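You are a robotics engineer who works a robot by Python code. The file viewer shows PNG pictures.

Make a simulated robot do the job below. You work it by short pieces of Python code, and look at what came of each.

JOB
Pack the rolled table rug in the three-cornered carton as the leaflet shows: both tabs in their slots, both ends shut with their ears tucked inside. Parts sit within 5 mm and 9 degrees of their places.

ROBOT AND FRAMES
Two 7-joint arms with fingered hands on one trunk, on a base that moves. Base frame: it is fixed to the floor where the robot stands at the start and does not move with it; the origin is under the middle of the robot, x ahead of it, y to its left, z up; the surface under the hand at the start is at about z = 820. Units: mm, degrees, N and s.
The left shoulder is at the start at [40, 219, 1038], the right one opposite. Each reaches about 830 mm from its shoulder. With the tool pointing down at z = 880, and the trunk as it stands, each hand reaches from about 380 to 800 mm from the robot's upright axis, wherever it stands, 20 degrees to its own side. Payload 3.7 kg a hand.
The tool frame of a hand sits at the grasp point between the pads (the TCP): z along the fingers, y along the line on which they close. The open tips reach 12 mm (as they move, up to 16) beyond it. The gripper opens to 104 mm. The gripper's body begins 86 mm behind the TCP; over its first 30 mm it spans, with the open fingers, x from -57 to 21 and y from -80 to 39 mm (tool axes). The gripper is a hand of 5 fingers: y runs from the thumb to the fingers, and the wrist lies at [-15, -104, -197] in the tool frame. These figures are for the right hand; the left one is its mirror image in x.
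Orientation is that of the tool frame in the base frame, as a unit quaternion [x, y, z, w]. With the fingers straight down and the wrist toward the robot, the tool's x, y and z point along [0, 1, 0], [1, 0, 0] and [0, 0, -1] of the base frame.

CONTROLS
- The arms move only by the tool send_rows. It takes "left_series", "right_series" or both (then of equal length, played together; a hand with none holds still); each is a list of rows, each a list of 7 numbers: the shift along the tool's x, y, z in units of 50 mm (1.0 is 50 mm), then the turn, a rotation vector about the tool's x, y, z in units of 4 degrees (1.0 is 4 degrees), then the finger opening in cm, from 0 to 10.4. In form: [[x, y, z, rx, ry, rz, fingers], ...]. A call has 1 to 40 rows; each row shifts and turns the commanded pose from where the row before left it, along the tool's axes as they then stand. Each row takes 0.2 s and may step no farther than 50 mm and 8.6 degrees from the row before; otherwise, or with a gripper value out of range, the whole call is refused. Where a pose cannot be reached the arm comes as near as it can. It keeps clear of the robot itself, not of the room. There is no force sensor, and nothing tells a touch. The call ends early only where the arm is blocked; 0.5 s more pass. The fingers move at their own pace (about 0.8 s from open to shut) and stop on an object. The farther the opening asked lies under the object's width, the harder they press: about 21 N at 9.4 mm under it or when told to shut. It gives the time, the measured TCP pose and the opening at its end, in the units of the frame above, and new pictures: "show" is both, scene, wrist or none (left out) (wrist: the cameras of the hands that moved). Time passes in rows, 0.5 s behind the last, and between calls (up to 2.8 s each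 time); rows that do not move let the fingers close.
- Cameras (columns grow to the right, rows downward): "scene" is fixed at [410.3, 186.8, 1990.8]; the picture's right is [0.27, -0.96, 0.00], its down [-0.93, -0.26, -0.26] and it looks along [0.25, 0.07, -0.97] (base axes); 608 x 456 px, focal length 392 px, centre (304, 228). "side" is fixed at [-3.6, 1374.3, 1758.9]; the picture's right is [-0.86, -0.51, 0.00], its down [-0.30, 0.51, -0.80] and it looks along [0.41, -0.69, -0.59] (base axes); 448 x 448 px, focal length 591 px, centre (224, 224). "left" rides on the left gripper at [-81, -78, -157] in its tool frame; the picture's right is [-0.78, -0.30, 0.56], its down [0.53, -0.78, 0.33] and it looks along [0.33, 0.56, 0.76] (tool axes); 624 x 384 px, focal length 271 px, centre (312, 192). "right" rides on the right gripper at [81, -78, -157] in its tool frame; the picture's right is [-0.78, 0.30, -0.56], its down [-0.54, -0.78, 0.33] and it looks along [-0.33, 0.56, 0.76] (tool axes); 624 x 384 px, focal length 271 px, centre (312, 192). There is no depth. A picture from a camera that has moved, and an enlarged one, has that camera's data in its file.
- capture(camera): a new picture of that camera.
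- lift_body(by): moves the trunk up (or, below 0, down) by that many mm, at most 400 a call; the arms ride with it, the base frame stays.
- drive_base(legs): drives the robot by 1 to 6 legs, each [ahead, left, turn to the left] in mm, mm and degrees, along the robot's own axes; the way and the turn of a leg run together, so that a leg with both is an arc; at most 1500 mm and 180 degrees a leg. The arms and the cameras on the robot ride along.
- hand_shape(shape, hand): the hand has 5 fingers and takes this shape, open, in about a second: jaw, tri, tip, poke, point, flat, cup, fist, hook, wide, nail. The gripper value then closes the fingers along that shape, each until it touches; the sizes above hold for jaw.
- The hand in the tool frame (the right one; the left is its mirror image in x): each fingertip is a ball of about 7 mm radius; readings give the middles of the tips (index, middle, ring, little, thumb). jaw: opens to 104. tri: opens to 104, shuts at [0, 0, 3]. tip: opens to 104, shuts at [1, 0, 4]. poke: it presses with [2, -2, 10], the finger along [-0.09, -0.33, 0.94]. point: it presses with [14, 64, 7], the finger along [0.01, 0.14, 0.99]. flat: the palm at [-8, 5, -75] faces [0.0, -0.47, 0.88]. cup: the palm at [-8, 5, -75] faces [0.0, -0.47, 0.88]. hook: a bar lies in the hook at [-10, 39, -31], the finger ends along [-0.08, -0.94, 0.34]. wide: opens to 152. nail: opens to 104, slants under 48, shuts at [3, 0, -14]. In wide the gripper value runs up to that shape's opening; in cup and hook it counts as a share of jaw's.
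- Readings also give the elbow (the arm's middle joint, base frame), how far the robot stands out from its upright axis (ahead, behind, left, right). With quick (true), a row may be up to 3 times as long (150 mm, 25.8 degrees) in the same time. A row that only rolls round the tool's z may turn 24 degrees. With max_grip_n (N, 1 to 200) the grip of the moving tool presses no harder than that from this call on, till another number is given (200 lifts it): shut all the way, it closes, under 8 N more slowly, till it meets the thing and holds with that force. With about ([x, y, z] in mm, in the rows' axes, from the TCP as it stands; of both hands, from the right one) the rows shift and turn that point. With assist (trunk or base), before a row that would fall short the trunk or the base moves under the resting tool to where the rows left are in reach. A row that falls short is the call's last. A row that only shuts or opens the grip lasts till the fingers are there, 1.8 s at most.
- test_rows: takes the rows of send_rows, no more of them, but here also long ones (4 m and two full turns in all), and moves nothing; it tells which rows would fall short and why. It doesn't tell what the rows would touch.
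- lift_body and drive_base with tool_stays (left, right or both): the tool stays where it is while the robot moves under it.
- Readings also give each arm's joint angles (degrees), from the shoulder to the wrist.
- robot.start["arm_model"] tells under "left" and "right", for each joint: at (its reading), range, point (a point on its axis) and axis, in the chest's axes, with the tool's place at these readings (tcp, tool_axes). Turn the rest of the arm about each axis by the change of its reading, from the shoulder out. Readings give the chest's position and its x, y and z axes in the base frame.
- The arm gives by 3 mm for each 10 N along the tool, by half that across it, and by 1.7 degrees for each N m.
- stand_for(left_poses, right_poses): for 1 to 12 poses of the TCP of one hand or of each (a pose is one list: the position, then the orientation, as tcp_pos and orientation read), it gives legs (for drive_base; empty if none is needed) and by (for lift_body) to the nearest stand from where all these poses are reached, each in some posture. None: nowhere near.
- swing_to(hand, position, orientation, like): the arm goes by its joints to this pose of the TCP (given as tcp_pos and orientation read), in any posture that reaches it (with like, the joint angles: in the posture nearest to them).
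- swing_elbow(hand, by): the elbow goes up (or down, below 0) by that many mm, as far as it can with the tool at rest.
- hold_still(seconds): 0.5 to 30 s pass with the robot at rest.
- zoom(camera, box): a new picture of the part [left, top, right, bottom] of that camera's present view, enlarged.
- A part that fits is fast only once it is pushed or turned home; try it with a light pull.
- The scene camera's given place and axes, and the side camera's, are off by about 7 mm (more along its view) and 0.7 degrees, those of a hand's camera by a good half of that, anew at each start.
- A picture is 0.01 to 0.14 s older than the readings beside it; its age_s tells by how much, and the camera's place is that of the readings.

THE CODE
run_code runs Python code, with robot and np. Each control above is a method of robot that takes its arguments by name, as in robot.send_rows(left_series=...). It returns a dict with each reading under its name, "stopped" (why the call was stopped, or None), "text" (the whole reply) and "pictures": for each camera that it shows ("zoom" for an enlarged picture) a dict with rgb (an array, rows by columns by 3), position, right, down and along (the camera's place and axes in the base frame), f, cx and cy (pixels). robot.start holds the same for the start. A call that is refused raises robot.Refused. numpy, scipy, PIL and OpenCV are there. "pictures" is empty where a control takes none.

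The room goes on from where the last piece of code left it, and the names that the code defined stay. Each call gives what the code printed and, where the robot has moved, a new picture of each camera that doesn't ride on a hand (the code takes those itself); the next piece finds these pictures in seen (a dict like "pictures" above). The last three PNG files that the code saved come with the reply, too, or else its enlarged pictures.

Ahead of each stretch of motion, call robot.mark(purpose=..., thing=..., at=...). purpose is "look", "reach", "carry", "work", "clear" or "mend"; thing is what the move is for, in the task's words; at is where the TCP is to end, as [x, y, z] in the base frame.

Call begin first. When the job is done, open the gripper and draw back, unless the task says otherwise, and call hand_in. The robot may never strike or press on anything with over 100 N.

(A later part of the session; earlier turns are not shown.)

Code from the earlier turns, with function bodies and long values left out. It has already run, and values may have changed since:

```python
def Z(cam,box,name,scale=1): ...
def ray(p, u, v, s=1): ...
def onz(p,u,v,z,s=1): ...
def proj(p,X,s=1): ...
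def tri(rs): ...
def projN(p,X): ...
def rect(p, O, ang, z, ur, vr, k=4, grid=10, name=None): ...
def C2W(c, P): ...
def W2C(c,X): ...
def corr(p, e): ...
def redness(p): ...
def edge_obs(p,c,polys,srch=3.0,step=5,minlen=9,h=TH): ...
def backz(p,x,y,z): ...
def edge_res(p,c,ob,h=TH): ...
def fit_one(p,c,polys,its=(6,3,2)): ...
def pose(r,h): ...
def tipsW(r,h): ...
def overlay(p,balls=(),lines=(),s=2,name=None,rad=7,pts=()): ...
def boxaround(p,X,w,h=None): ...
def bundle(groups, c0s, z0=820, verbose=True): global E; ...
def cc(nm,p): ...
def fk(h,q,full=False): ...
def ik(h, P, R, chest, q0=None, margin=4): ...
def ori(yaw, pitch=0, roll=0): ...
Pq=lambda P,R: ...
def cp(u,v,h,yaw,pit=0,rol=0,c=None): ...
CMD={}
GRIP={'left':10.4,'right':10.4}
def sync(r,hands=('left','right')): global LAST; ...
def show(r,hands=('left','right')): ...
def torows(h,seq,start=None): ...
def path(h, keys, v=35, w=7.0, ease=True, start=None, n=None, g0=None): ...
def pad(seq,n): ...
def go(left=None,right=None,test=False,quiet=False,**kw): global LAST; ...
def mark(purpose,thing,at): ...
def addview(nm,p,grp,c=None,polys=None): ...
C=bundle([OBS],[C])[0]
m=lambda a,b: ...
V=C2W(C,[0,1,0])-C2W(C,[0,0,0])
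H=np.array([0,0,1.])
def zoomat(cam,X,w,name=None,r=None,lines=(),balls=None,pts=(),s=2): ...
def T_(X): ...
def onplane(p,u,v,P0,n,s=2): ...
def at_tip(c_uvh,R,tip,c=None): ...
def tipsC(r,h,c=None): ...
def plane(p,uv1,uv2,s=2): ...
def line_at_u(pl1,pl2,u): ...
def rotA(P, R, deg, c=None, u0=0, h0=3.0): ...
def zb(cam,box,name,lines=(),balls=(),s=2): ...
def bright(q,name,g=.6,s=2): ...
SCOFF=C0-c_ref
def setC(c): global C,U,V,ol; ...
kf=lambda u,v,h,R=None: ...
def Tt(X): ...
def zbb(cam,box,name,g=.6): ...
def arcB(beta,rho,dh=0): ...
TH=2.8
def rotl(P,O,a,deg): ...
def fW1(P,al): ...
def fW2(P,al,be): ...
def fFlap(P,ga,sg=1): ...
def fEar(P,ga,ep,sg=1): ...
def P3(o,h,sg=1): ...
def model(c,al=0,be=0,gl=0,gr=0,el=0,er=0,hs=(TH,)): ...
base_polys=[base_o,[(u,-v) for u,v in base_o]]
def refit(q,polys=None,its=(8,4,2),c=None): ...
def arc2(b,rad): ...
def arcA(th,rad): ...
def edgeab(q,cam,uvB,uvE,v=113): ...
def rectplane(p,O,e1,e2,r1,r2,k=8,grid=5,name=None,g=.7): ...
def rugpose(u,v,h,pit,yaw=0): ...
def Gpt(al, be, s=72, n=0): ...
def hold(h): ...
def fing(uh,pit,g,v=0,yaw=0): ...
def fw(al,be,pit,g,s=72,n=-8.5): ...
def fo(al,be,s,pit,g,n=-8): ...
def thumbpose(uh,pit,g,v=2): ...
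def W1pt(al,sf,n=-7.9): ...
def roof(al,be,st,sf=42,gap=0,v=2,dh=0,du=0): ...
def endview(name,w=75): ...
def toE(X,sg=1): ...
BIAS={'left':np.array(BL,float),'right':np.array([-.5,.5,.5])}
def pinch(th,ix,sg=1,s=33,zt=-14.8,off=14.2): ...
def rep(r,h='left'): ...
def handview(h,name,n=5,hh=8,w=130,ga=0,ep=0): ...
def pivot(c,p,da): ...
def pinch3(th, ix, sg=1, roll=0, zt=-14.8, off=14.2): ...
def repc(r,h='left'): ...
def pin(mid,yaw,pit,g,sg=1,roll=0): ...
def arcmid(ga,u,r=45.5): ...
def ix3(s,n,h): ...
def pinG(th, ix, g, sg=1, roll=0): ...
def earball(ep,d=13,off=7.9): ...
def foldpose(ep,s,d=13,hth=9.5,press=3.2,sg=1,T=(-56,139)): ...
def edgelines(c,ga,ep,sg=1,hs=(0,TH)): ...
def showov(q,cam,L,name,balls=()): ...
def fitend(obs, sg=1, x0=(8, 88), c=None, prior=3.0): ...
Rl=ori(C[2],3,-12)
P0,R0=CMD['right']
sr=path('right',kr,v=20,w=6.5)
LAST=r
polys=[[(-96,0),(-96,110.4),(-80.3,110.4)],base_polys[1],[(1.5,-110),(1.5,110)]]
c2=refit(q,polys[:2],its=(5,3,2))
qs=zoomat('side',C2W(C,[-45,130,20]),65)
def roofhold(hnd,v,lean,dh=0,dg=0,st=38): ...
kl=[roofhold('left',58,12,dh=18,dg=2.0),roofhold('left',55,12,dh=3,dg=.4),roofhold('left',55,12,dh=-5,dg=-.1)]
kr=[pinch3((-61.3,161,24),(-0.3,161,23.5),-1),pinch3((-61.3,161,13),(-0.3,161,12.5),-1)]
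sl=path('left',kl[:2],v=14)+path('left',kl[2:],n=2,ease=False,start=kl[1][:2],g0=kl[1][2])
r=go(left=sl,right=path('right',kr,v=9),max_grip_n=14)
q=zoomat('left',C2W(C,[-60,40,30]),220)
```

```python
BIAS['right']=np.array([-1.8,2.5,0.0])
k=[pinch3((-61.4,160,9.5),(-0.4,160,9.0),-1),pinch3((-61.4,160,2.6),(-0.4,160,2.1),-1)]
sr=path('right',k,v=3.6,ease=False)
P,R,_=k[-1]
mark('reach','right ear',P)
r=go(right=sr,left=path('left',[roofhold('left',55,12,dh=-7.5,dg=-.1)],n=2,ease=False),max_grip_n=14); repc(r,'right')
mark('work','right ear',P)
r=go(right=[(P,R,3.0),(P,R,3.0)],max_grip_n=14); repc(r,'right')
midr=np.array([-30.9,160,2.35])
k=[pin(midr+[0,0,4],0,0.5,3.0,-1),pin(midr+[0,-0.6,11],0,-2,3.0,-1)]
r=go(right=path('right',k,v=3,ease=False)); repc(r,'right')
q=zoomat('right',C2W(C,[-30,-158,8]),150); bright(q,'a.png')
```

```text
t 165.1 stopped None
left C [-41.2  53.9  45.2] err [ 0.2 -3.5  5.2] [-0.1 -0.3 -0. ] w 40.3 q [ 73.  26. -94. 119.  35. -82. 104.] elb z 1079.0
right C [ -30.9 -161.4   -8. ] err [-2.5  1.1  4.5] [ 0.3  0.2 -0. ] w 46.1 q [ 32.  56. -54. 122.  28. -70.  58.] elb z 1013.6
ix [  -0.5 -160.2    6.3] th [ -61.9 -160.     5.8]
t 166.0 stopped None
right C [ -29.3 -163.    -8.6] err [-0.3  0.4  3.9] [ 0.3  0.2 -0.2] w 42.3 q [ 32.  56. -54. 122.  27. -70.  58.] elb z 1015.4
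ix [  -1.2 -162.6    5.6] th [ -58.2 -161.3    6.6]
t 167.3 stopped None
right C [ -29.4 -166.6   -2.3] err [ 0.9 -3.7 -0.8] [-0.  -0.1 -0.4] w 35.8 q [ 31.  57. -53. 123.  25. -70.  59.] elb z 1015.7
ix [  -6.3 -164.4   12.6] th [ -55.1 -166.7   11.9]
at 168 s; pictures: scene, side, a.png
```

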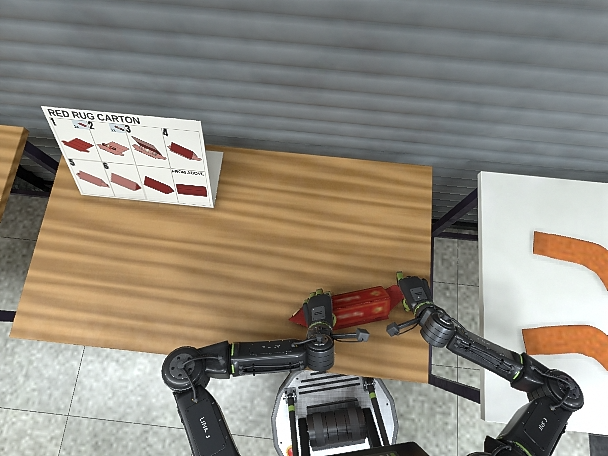

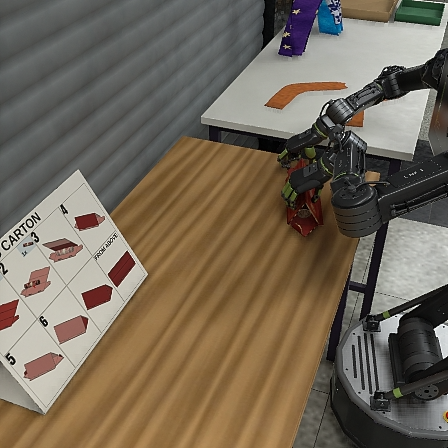

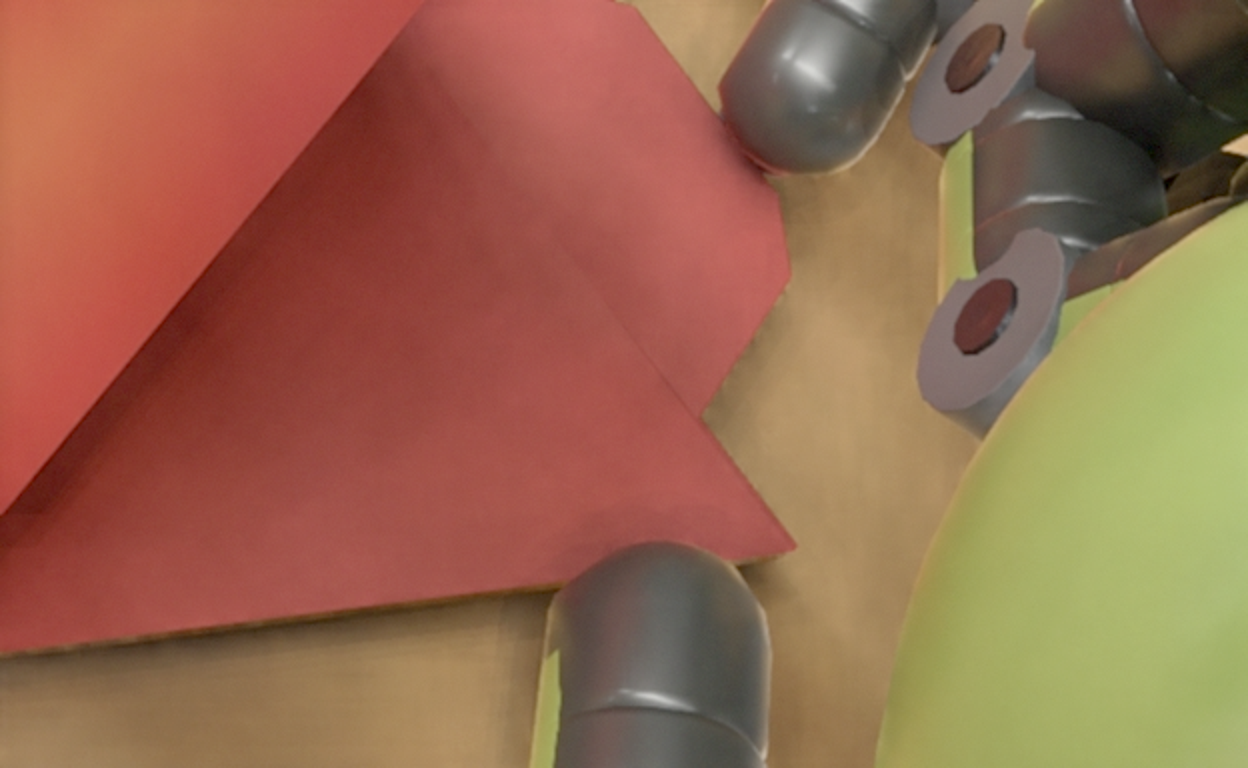

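```python
u0=-30.0
k=[pin(arcmid(g,u0,rr),0,-2,3.0,-1) for g,rr in [(18,45),(28,44.8),(39,44.5),(51,44.5)]]
mark('work','right ear and flap',k[-1][0])
r=go(right=path('right',k,v=5.5,ease=False)); repc(r,'right')
q=zoomat('right',C2W(C,[-30,-145,30]),150); bright(q,'a.png')
k=[pin(arcmid(41,u0,46),0,-1,3.0,-1),pin(arcmid(37,u0+.5,49)+[0,0,1],3,2,4.7,-1)]
mark('reach','right ear',k[-1][0])
r=go(right=path('right',k[:1],n=2,ease=False)+path('right',k[1:],n=2,ease=False,start=k[0][:2],g0=3.0)); repc(r,'right')
q=zoomat('right',C2W(C,[-35,-145,15]),170); showov(q,'right',edgelines(C,18,0,-1,hs=(TH,)),'b.png',tipsW(LAST,'right')[[0,4]])
q2=robot.zoom(camera='scene',box=[322,262,422,337])['pictures']['zoom']; showov(q2,'scene',model(C-SCOFF,119.2,120,gl=9,el=85,gr=18),'c.png')
```

```text
t 169.5 stopped None
right C [ -30.3 -144.7   27.6] err [-2.9  0.1  0.9] [ 0.1 -0.1 -0.2] w 30.1 q [ 36.  55. -54. 127.  27. -76.  60.] elb z 1014.9
ix [  -7.6 -142.8   41.5] th [ -54.8 -142.7   41.8]
t 170.8 stopped None
right C [ -30.9 -155.8   23.5] err [-3.   0.1  0.9] [ 0.1  0.1 -0.1] w 47.8 q [ 37.  55. -53. 124.  32. -79.  60.] elb z 1019.3
ix [  -0.2 -156.3   35.5] th [ -61.  -153.3   38.6]
at 171 s; pictures: scene, side, a.png, b.png, c.png
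```

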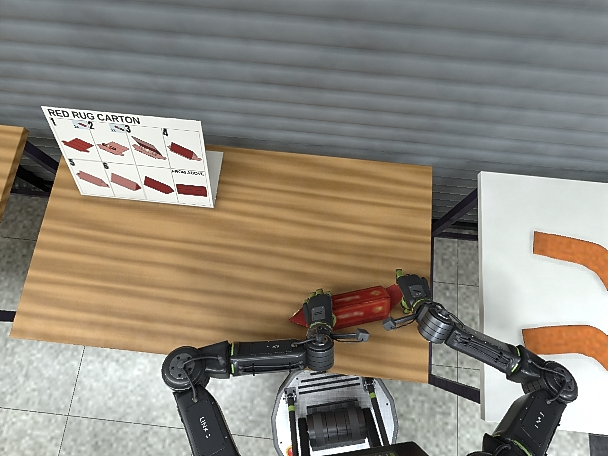

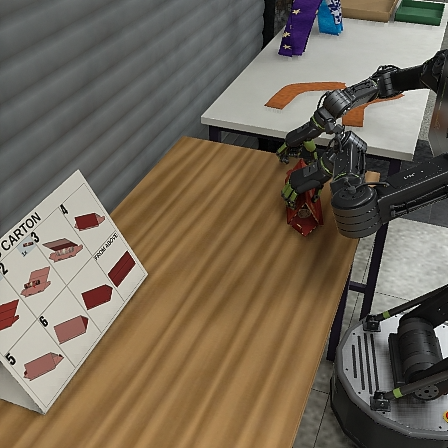

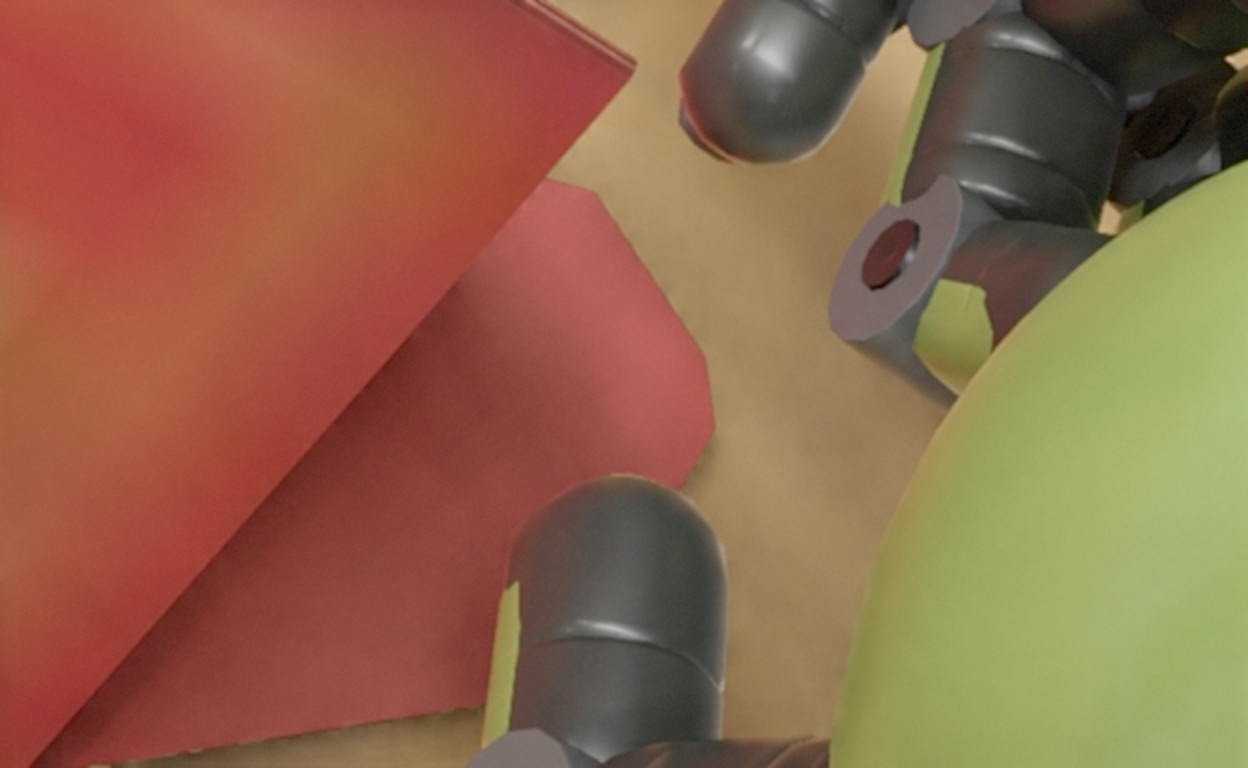

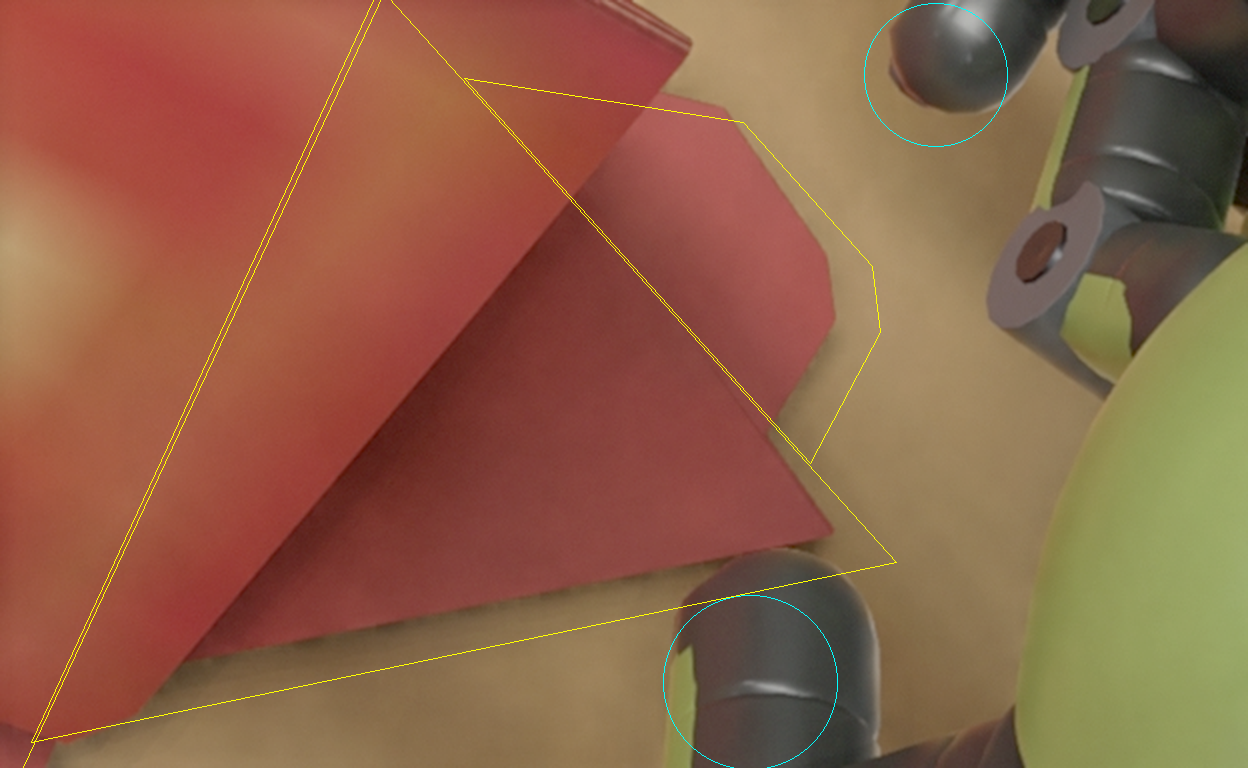

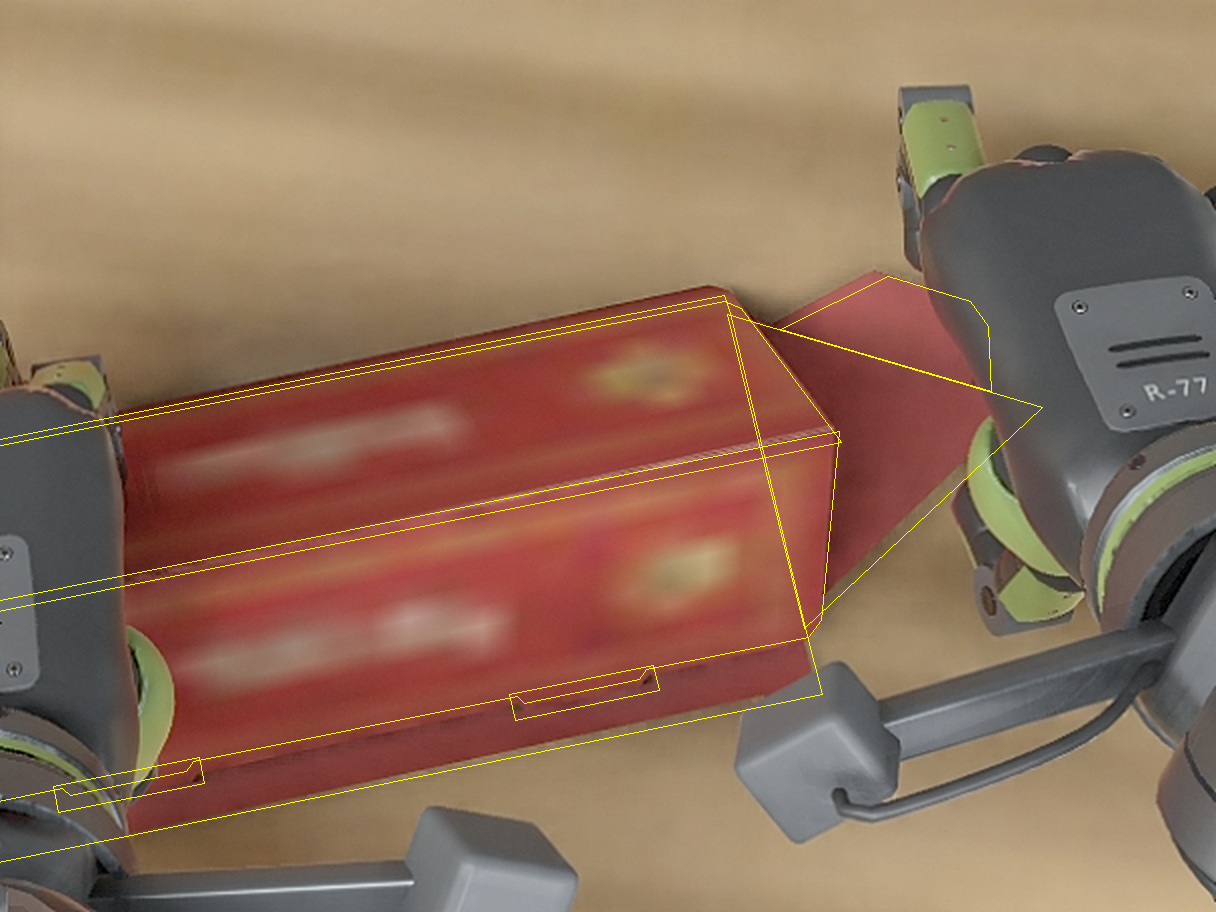

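```python
q2=robot.zoom(camera='scene',box=[282,256,412,354])['pictures']['zoom']
c2=refit(q2,[[(-96,0),(-96,-100)],[(-80.3,-112),(-62,-142)],[(-6,-152),(-4.1,-150),(-10.7,-122)],[(-96,20),(-96,40)],[(-70,128),(-45,171)]],its=(4,3,2)); print(W2C(C,C2W(c2,[-42,110,0])),W2C(C,C2W(c2,[-42,-160,0])))
showov(q2,'scene',model(c2-SCOFF,119.2,120,gl=9,el=85),'a.png')
q=zoomat('right',C2W(C,[-35,-145,15]),170); showov(q,'right',edgelines(c2,0,0,-1,hs=(TH,)),'b.png',tipsW(LAST,'right')[[0,4]])
P,R=pose(LAST,'right'); print((tipsW(LAST,'right')-P)@R)
```

```text
fit [552.79, 105.79, 27.26, 821.69] 41 0.19
[-41.9 111.8   0. ] [ -39.  -158.2    0. ]
[[  1.2  30.3 -13.1]
 [ -9.1  -4.1 -47.4]
 [-25.3  -7.5 -55.3]
 [-35.3  -8.  -61.8]
 [  0.9 -30.7 -14. ]]
at 171 s; pictures: a.png, b.png
```

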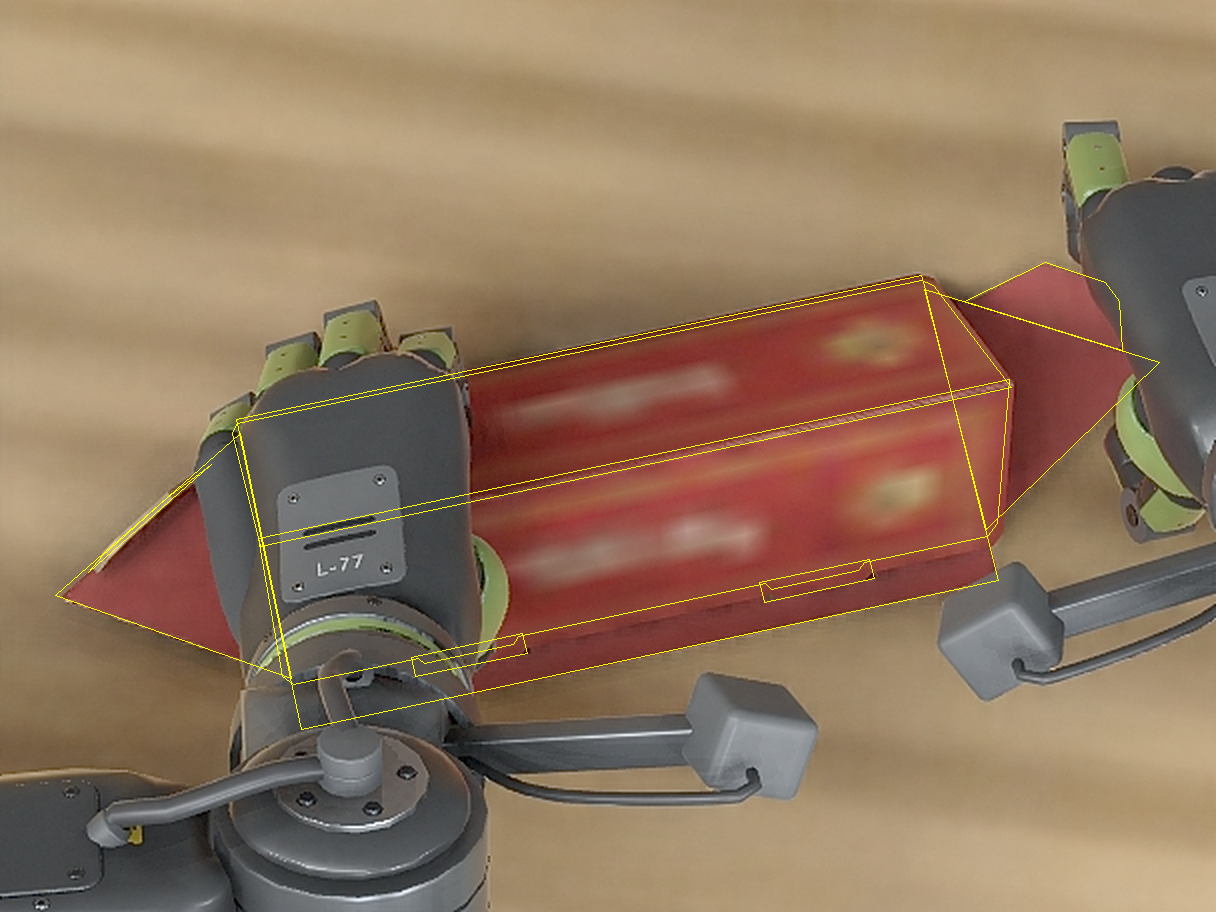

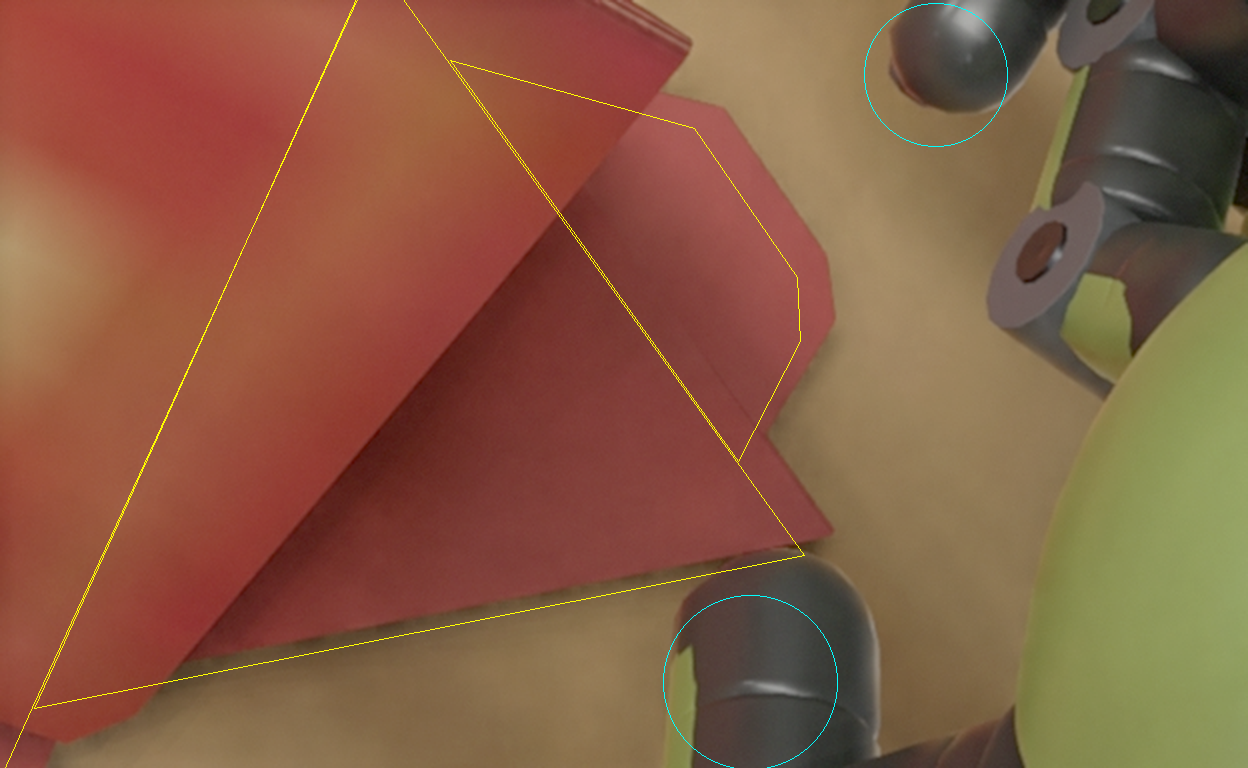

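```python
setC(c2); BIAS['right']=np.array([-2.3,2.3,0.3])
k=[pinch3((-61.4,160,20),(-0.4,160,19),-1),pinch3((-61.4,160,8),(-0.4,160,6.9),-1),pinch3((-61.4,160,-0.2),(-0.4,160,-1.4),-1)]
mark('mend','right ear',k[-1][0])
r=go(right=path('right',k[:2],v=9)[:-1]+path('right',k[2:],n=3,ease=False,start=k[1][:2],g0=k[1][2]),max_grip_n=21); repc(r,'right')
q=zoomat('right',C2W(C,[-28,-158,3]),160); bright(q,'a.png')
```

```text
t 172.5 stopped None
right C [ -30.8 -161.4   -8.6] err [-2.6  0.8  7.3] [ 0.3 -0.5  0.1] w 46.4 q [ 33.  56. -54. 121.  28. -70.  57.] elb z 1010.9
ix [  -0.5 -160.3    5.4] th [ -62.2 -161.7    7.4]
at 173 s; pictures: scene, side, a.png
```

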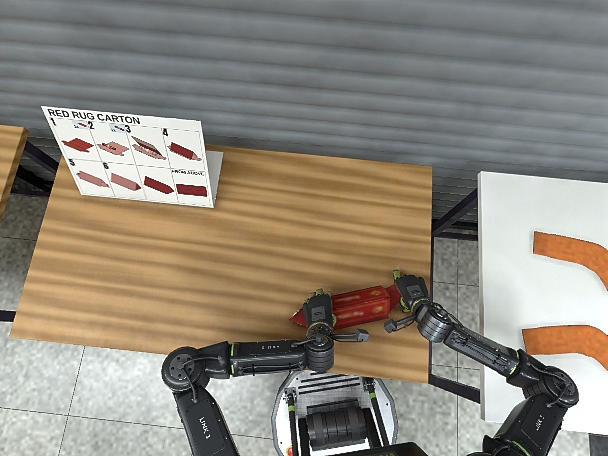

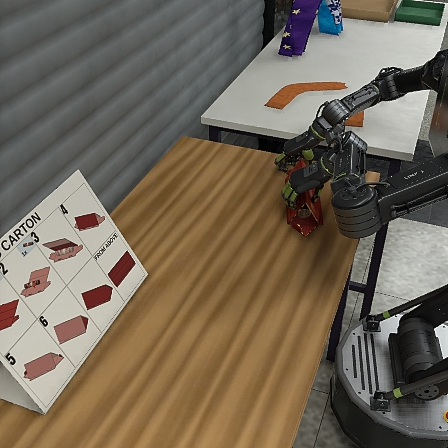

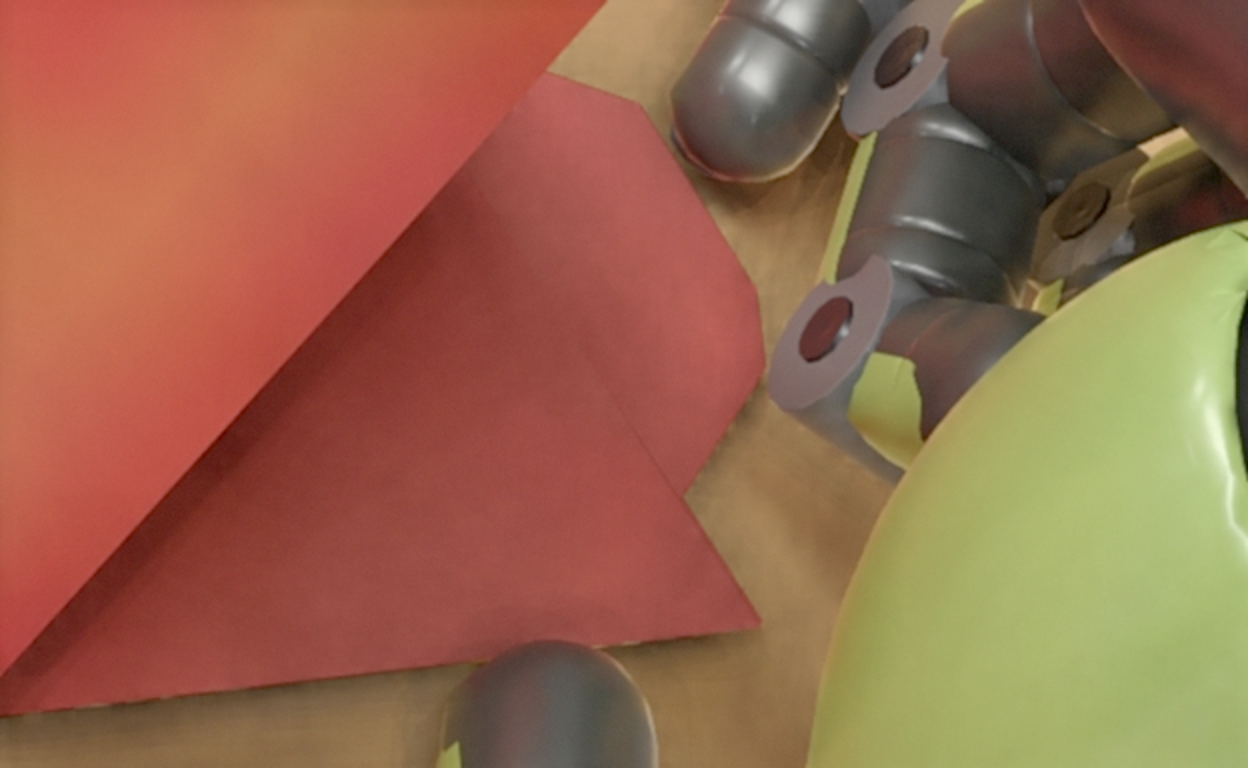

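```python
P,R=CMD['right']
mark('work','right ear',P)
r=go(right=[(P,R,2.7),(P,R,2.7)],max_grip_n=21); repc(r,'right')
q=zoomat('right',C2W(C,[-28,-158,3]),160); bright(q,'a.png')
q=zoomat('right',C2W(C,[-8,-156,3]),70); bright(q,'b.png')
```

```text
t 173.4 stopped None
right C [ -31.  -161.5   -9.1] err [-2.7  0.6  6.8] [ 0.2 -0.6  0.1] w 42.0 q [ 33.  56. -54. 121.  28. -70.  56.] elb z 1010.9
ix [  -2.9 -160.4    6. ] th [ -59.7 -161.5    5.9]
at 173 s; pictures: scene, side, a.png, b.png
```

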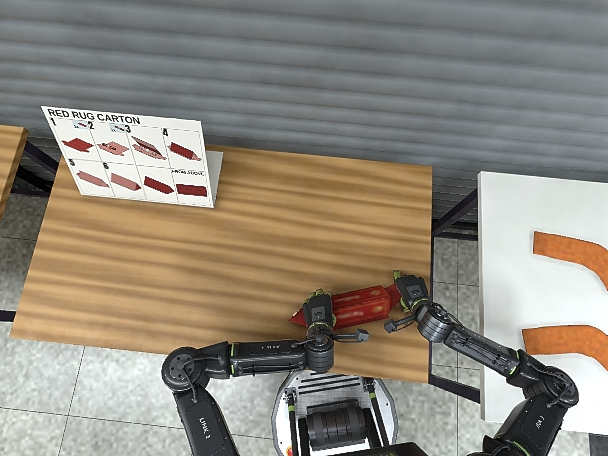

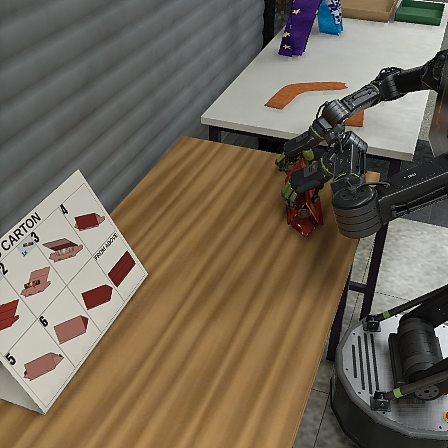

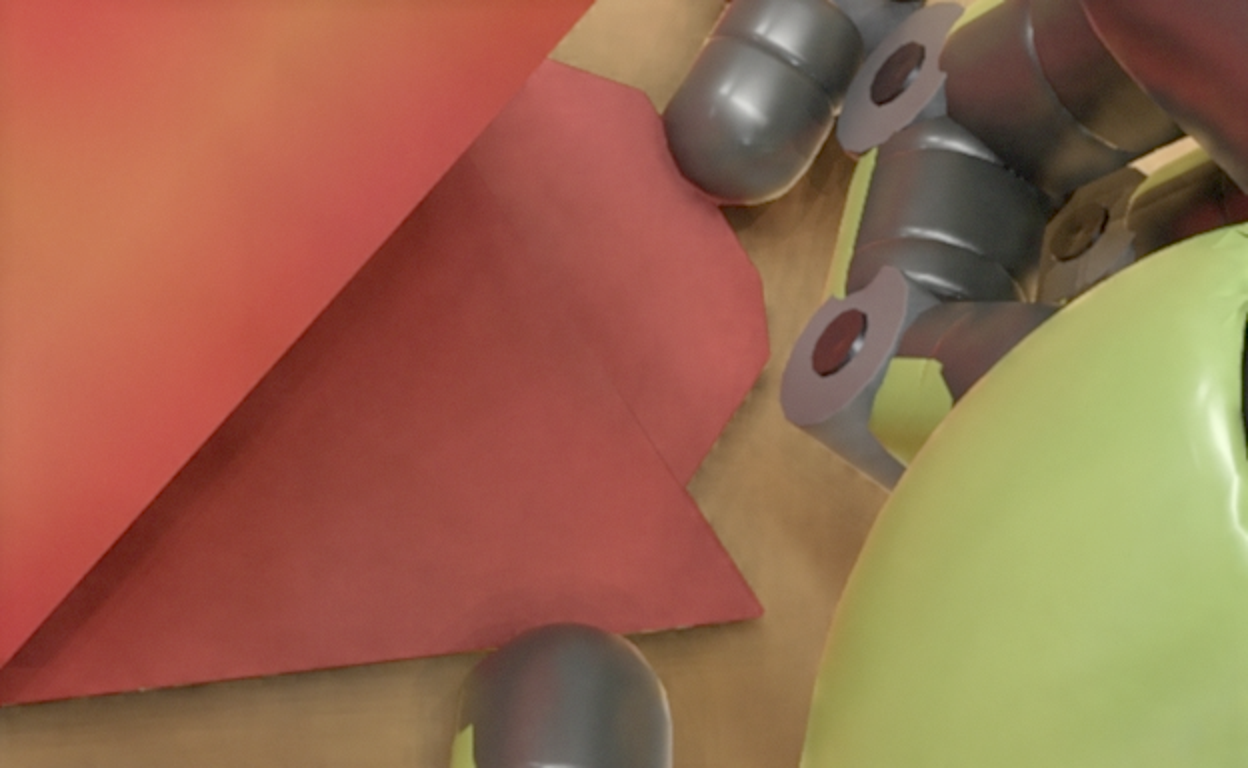

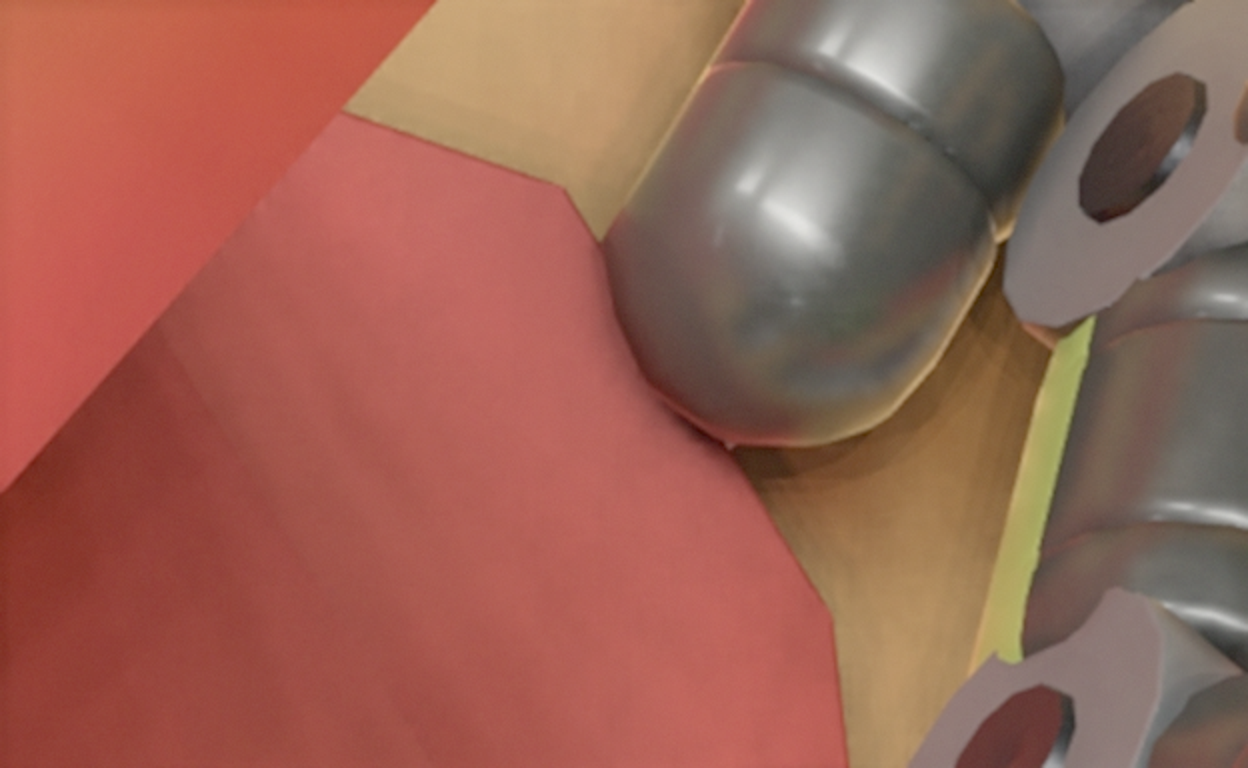

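```python
midr=np.array([-30.9,160,-0.8])
k=[pin(midr+[0.3,-1,7],0,1.0,3.0,-1),pin(midr+[0.5,-2,14.5],0,-1,3.0,-1)]
mark('work','right ear',k[-1][0])
r=go(right=path('right',k,v=3,ease=False),max_grip_n=14); repc(r,'right')
q=zoomat('right',C2W(C,[-28,-158,8]),160); showov(q,'right',edgelines(C,8,0,-1,hs=(TH,)),'a.png',tipsW(LAST,'right')[[0,4]])
q=zoomat('right',C2W(C,[-10,-158,10]),70); bright(q,'b.png')
q=zoomat('left',C2W(C,[-50,-150,5]),260); bright(q,'c.png')
```

```text
t 174.8 stopped None
right C [ -28.7 -162.1   -0.8] err [-0.4 -1.2  0.6] [-0.  -0.2  0.1] w 39.4 q [ 33.  56. -54. 123.  27. -70.  58.] elb z 1010.3
ix [  -3.4 -160.4   14.3] th [ -56.4 -162.4   12.1]
at 175 s; pictures: scene, side, a.png, b.png, c.png
```

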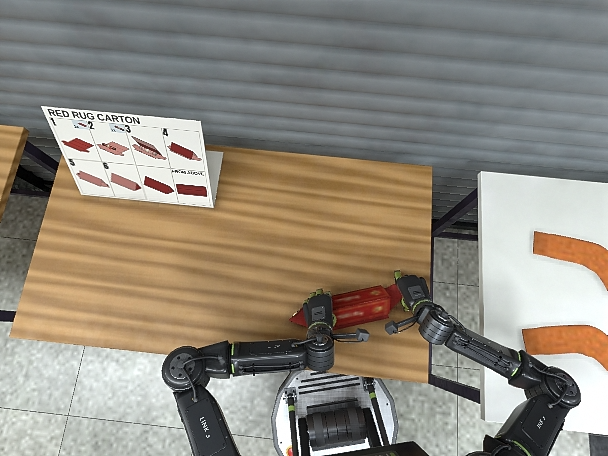

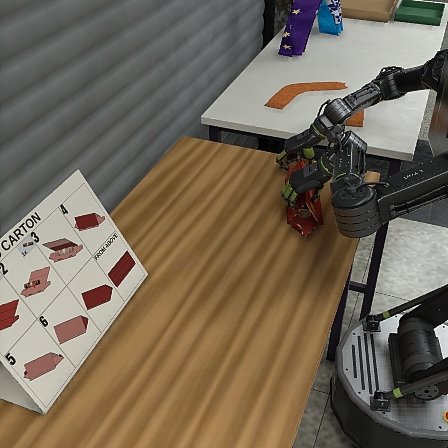

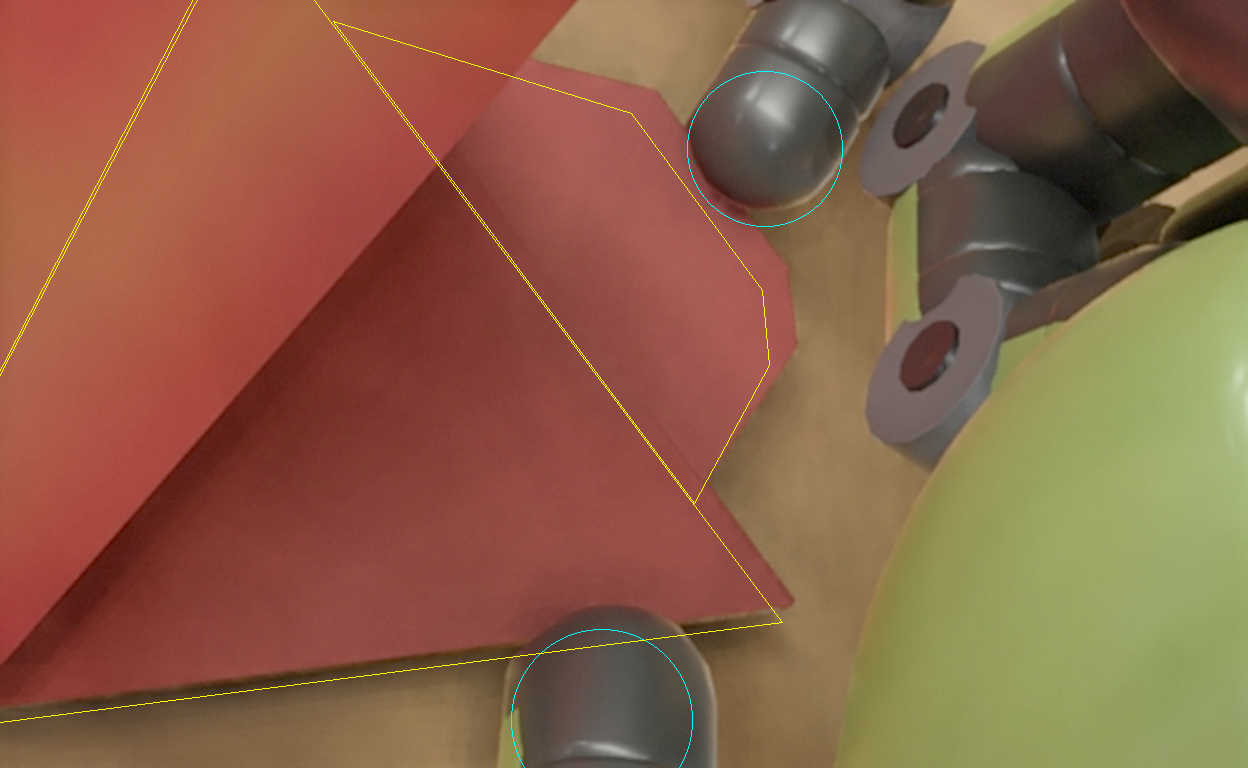

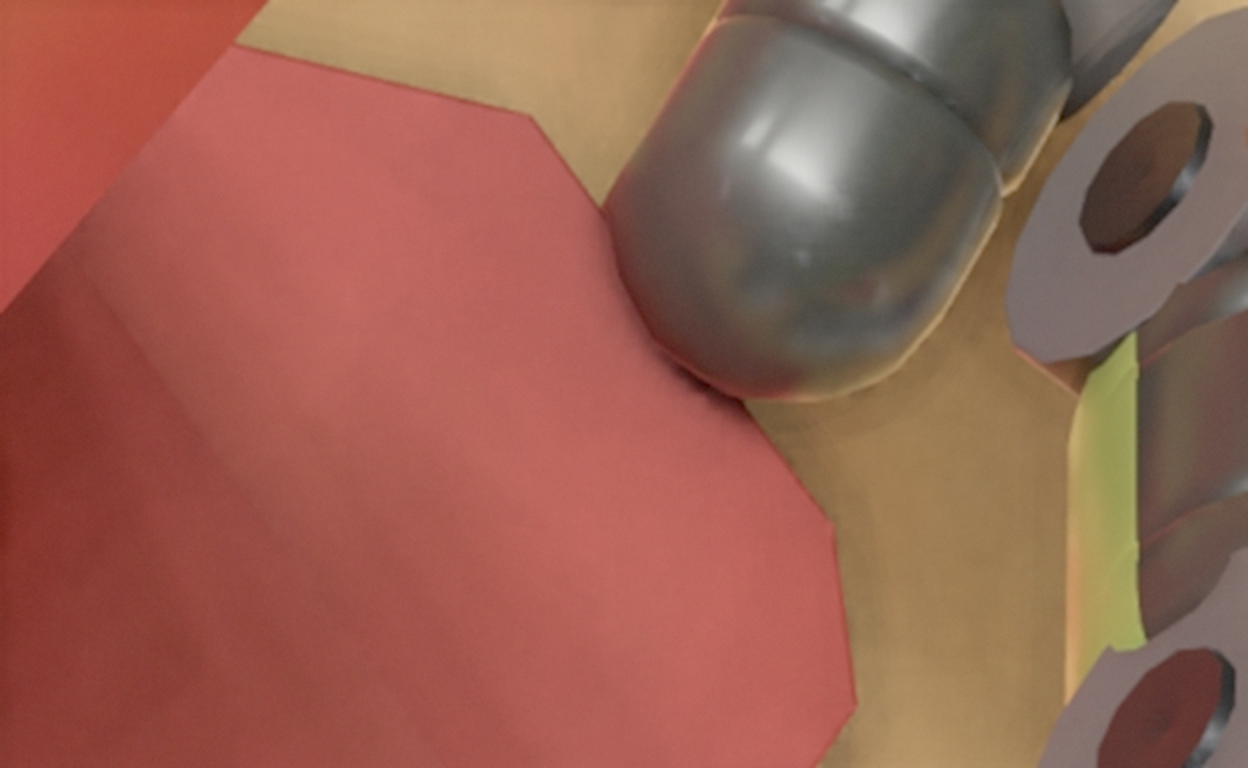

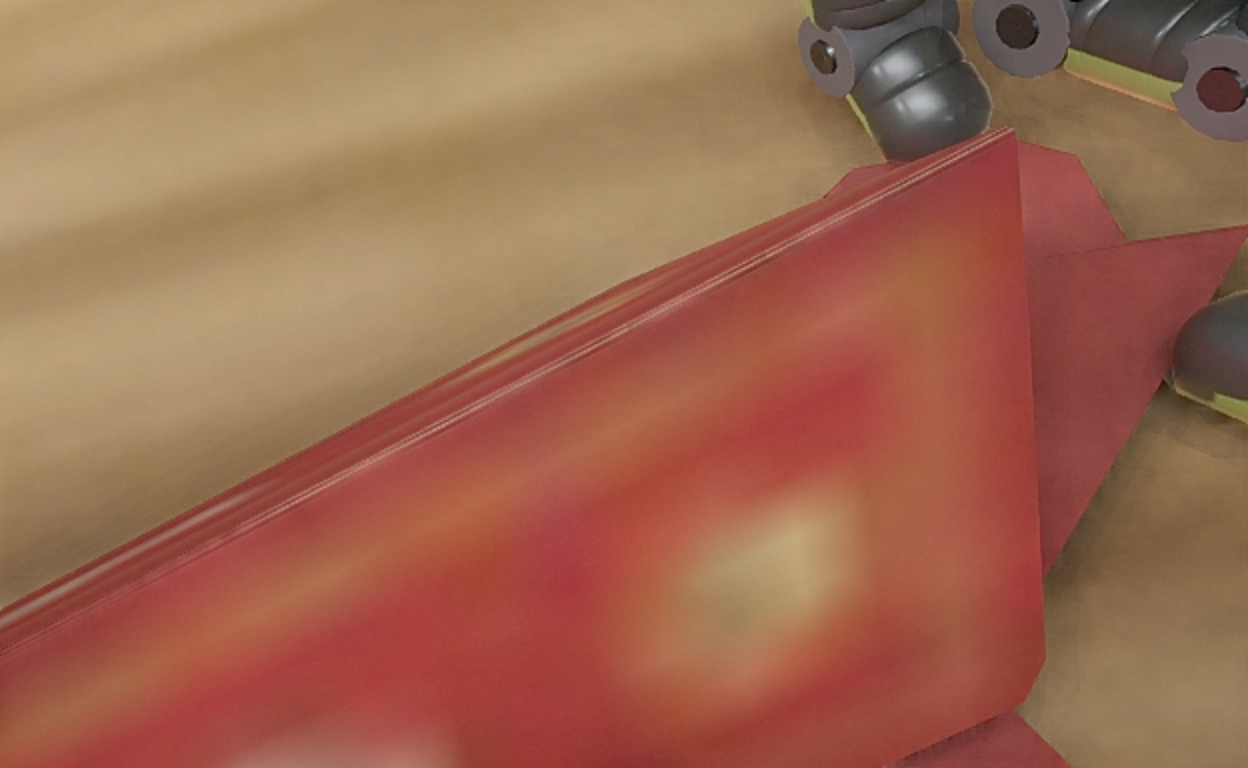

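```python
u0=-30.0
k=[pin(arcmid(g,u0,rr),0,-1.5,3.0,-1) for g,rr in [(18,44),(28,44),(39,43.8),(50,43.8)]]
mark('work','right ear and flap',k[-1][0])
r=go(right=path('right',k,v=4.5,ease=False)); repc(r,'right')
q=zoomat('right',C2W(C,[-30,-145,30]),160); showov(q,'right',edgelines(C,50,0,-1,hs=(TH,)),'a.png',tipsW(LAST,'right')[[0,4]])
q=zoomat('left',C2W(C,[-45,-145,35]),200); bright(q,'c.png')
```

```text
t 177.1 stopped None
right C [ -30.  -147.4   28.8] err [-1.8 -2.5  3.5] [-0.2  0.2  0.1] w 35.1 q [ 36.  54. -52. 126.  29. -77.  58.] elb z 1013.4
ix [  -6.7 -145.9   44.5] th [ -56.5 -145.7   42.9]
at 177 s; pictures: scene, side, a.png, c.png
```

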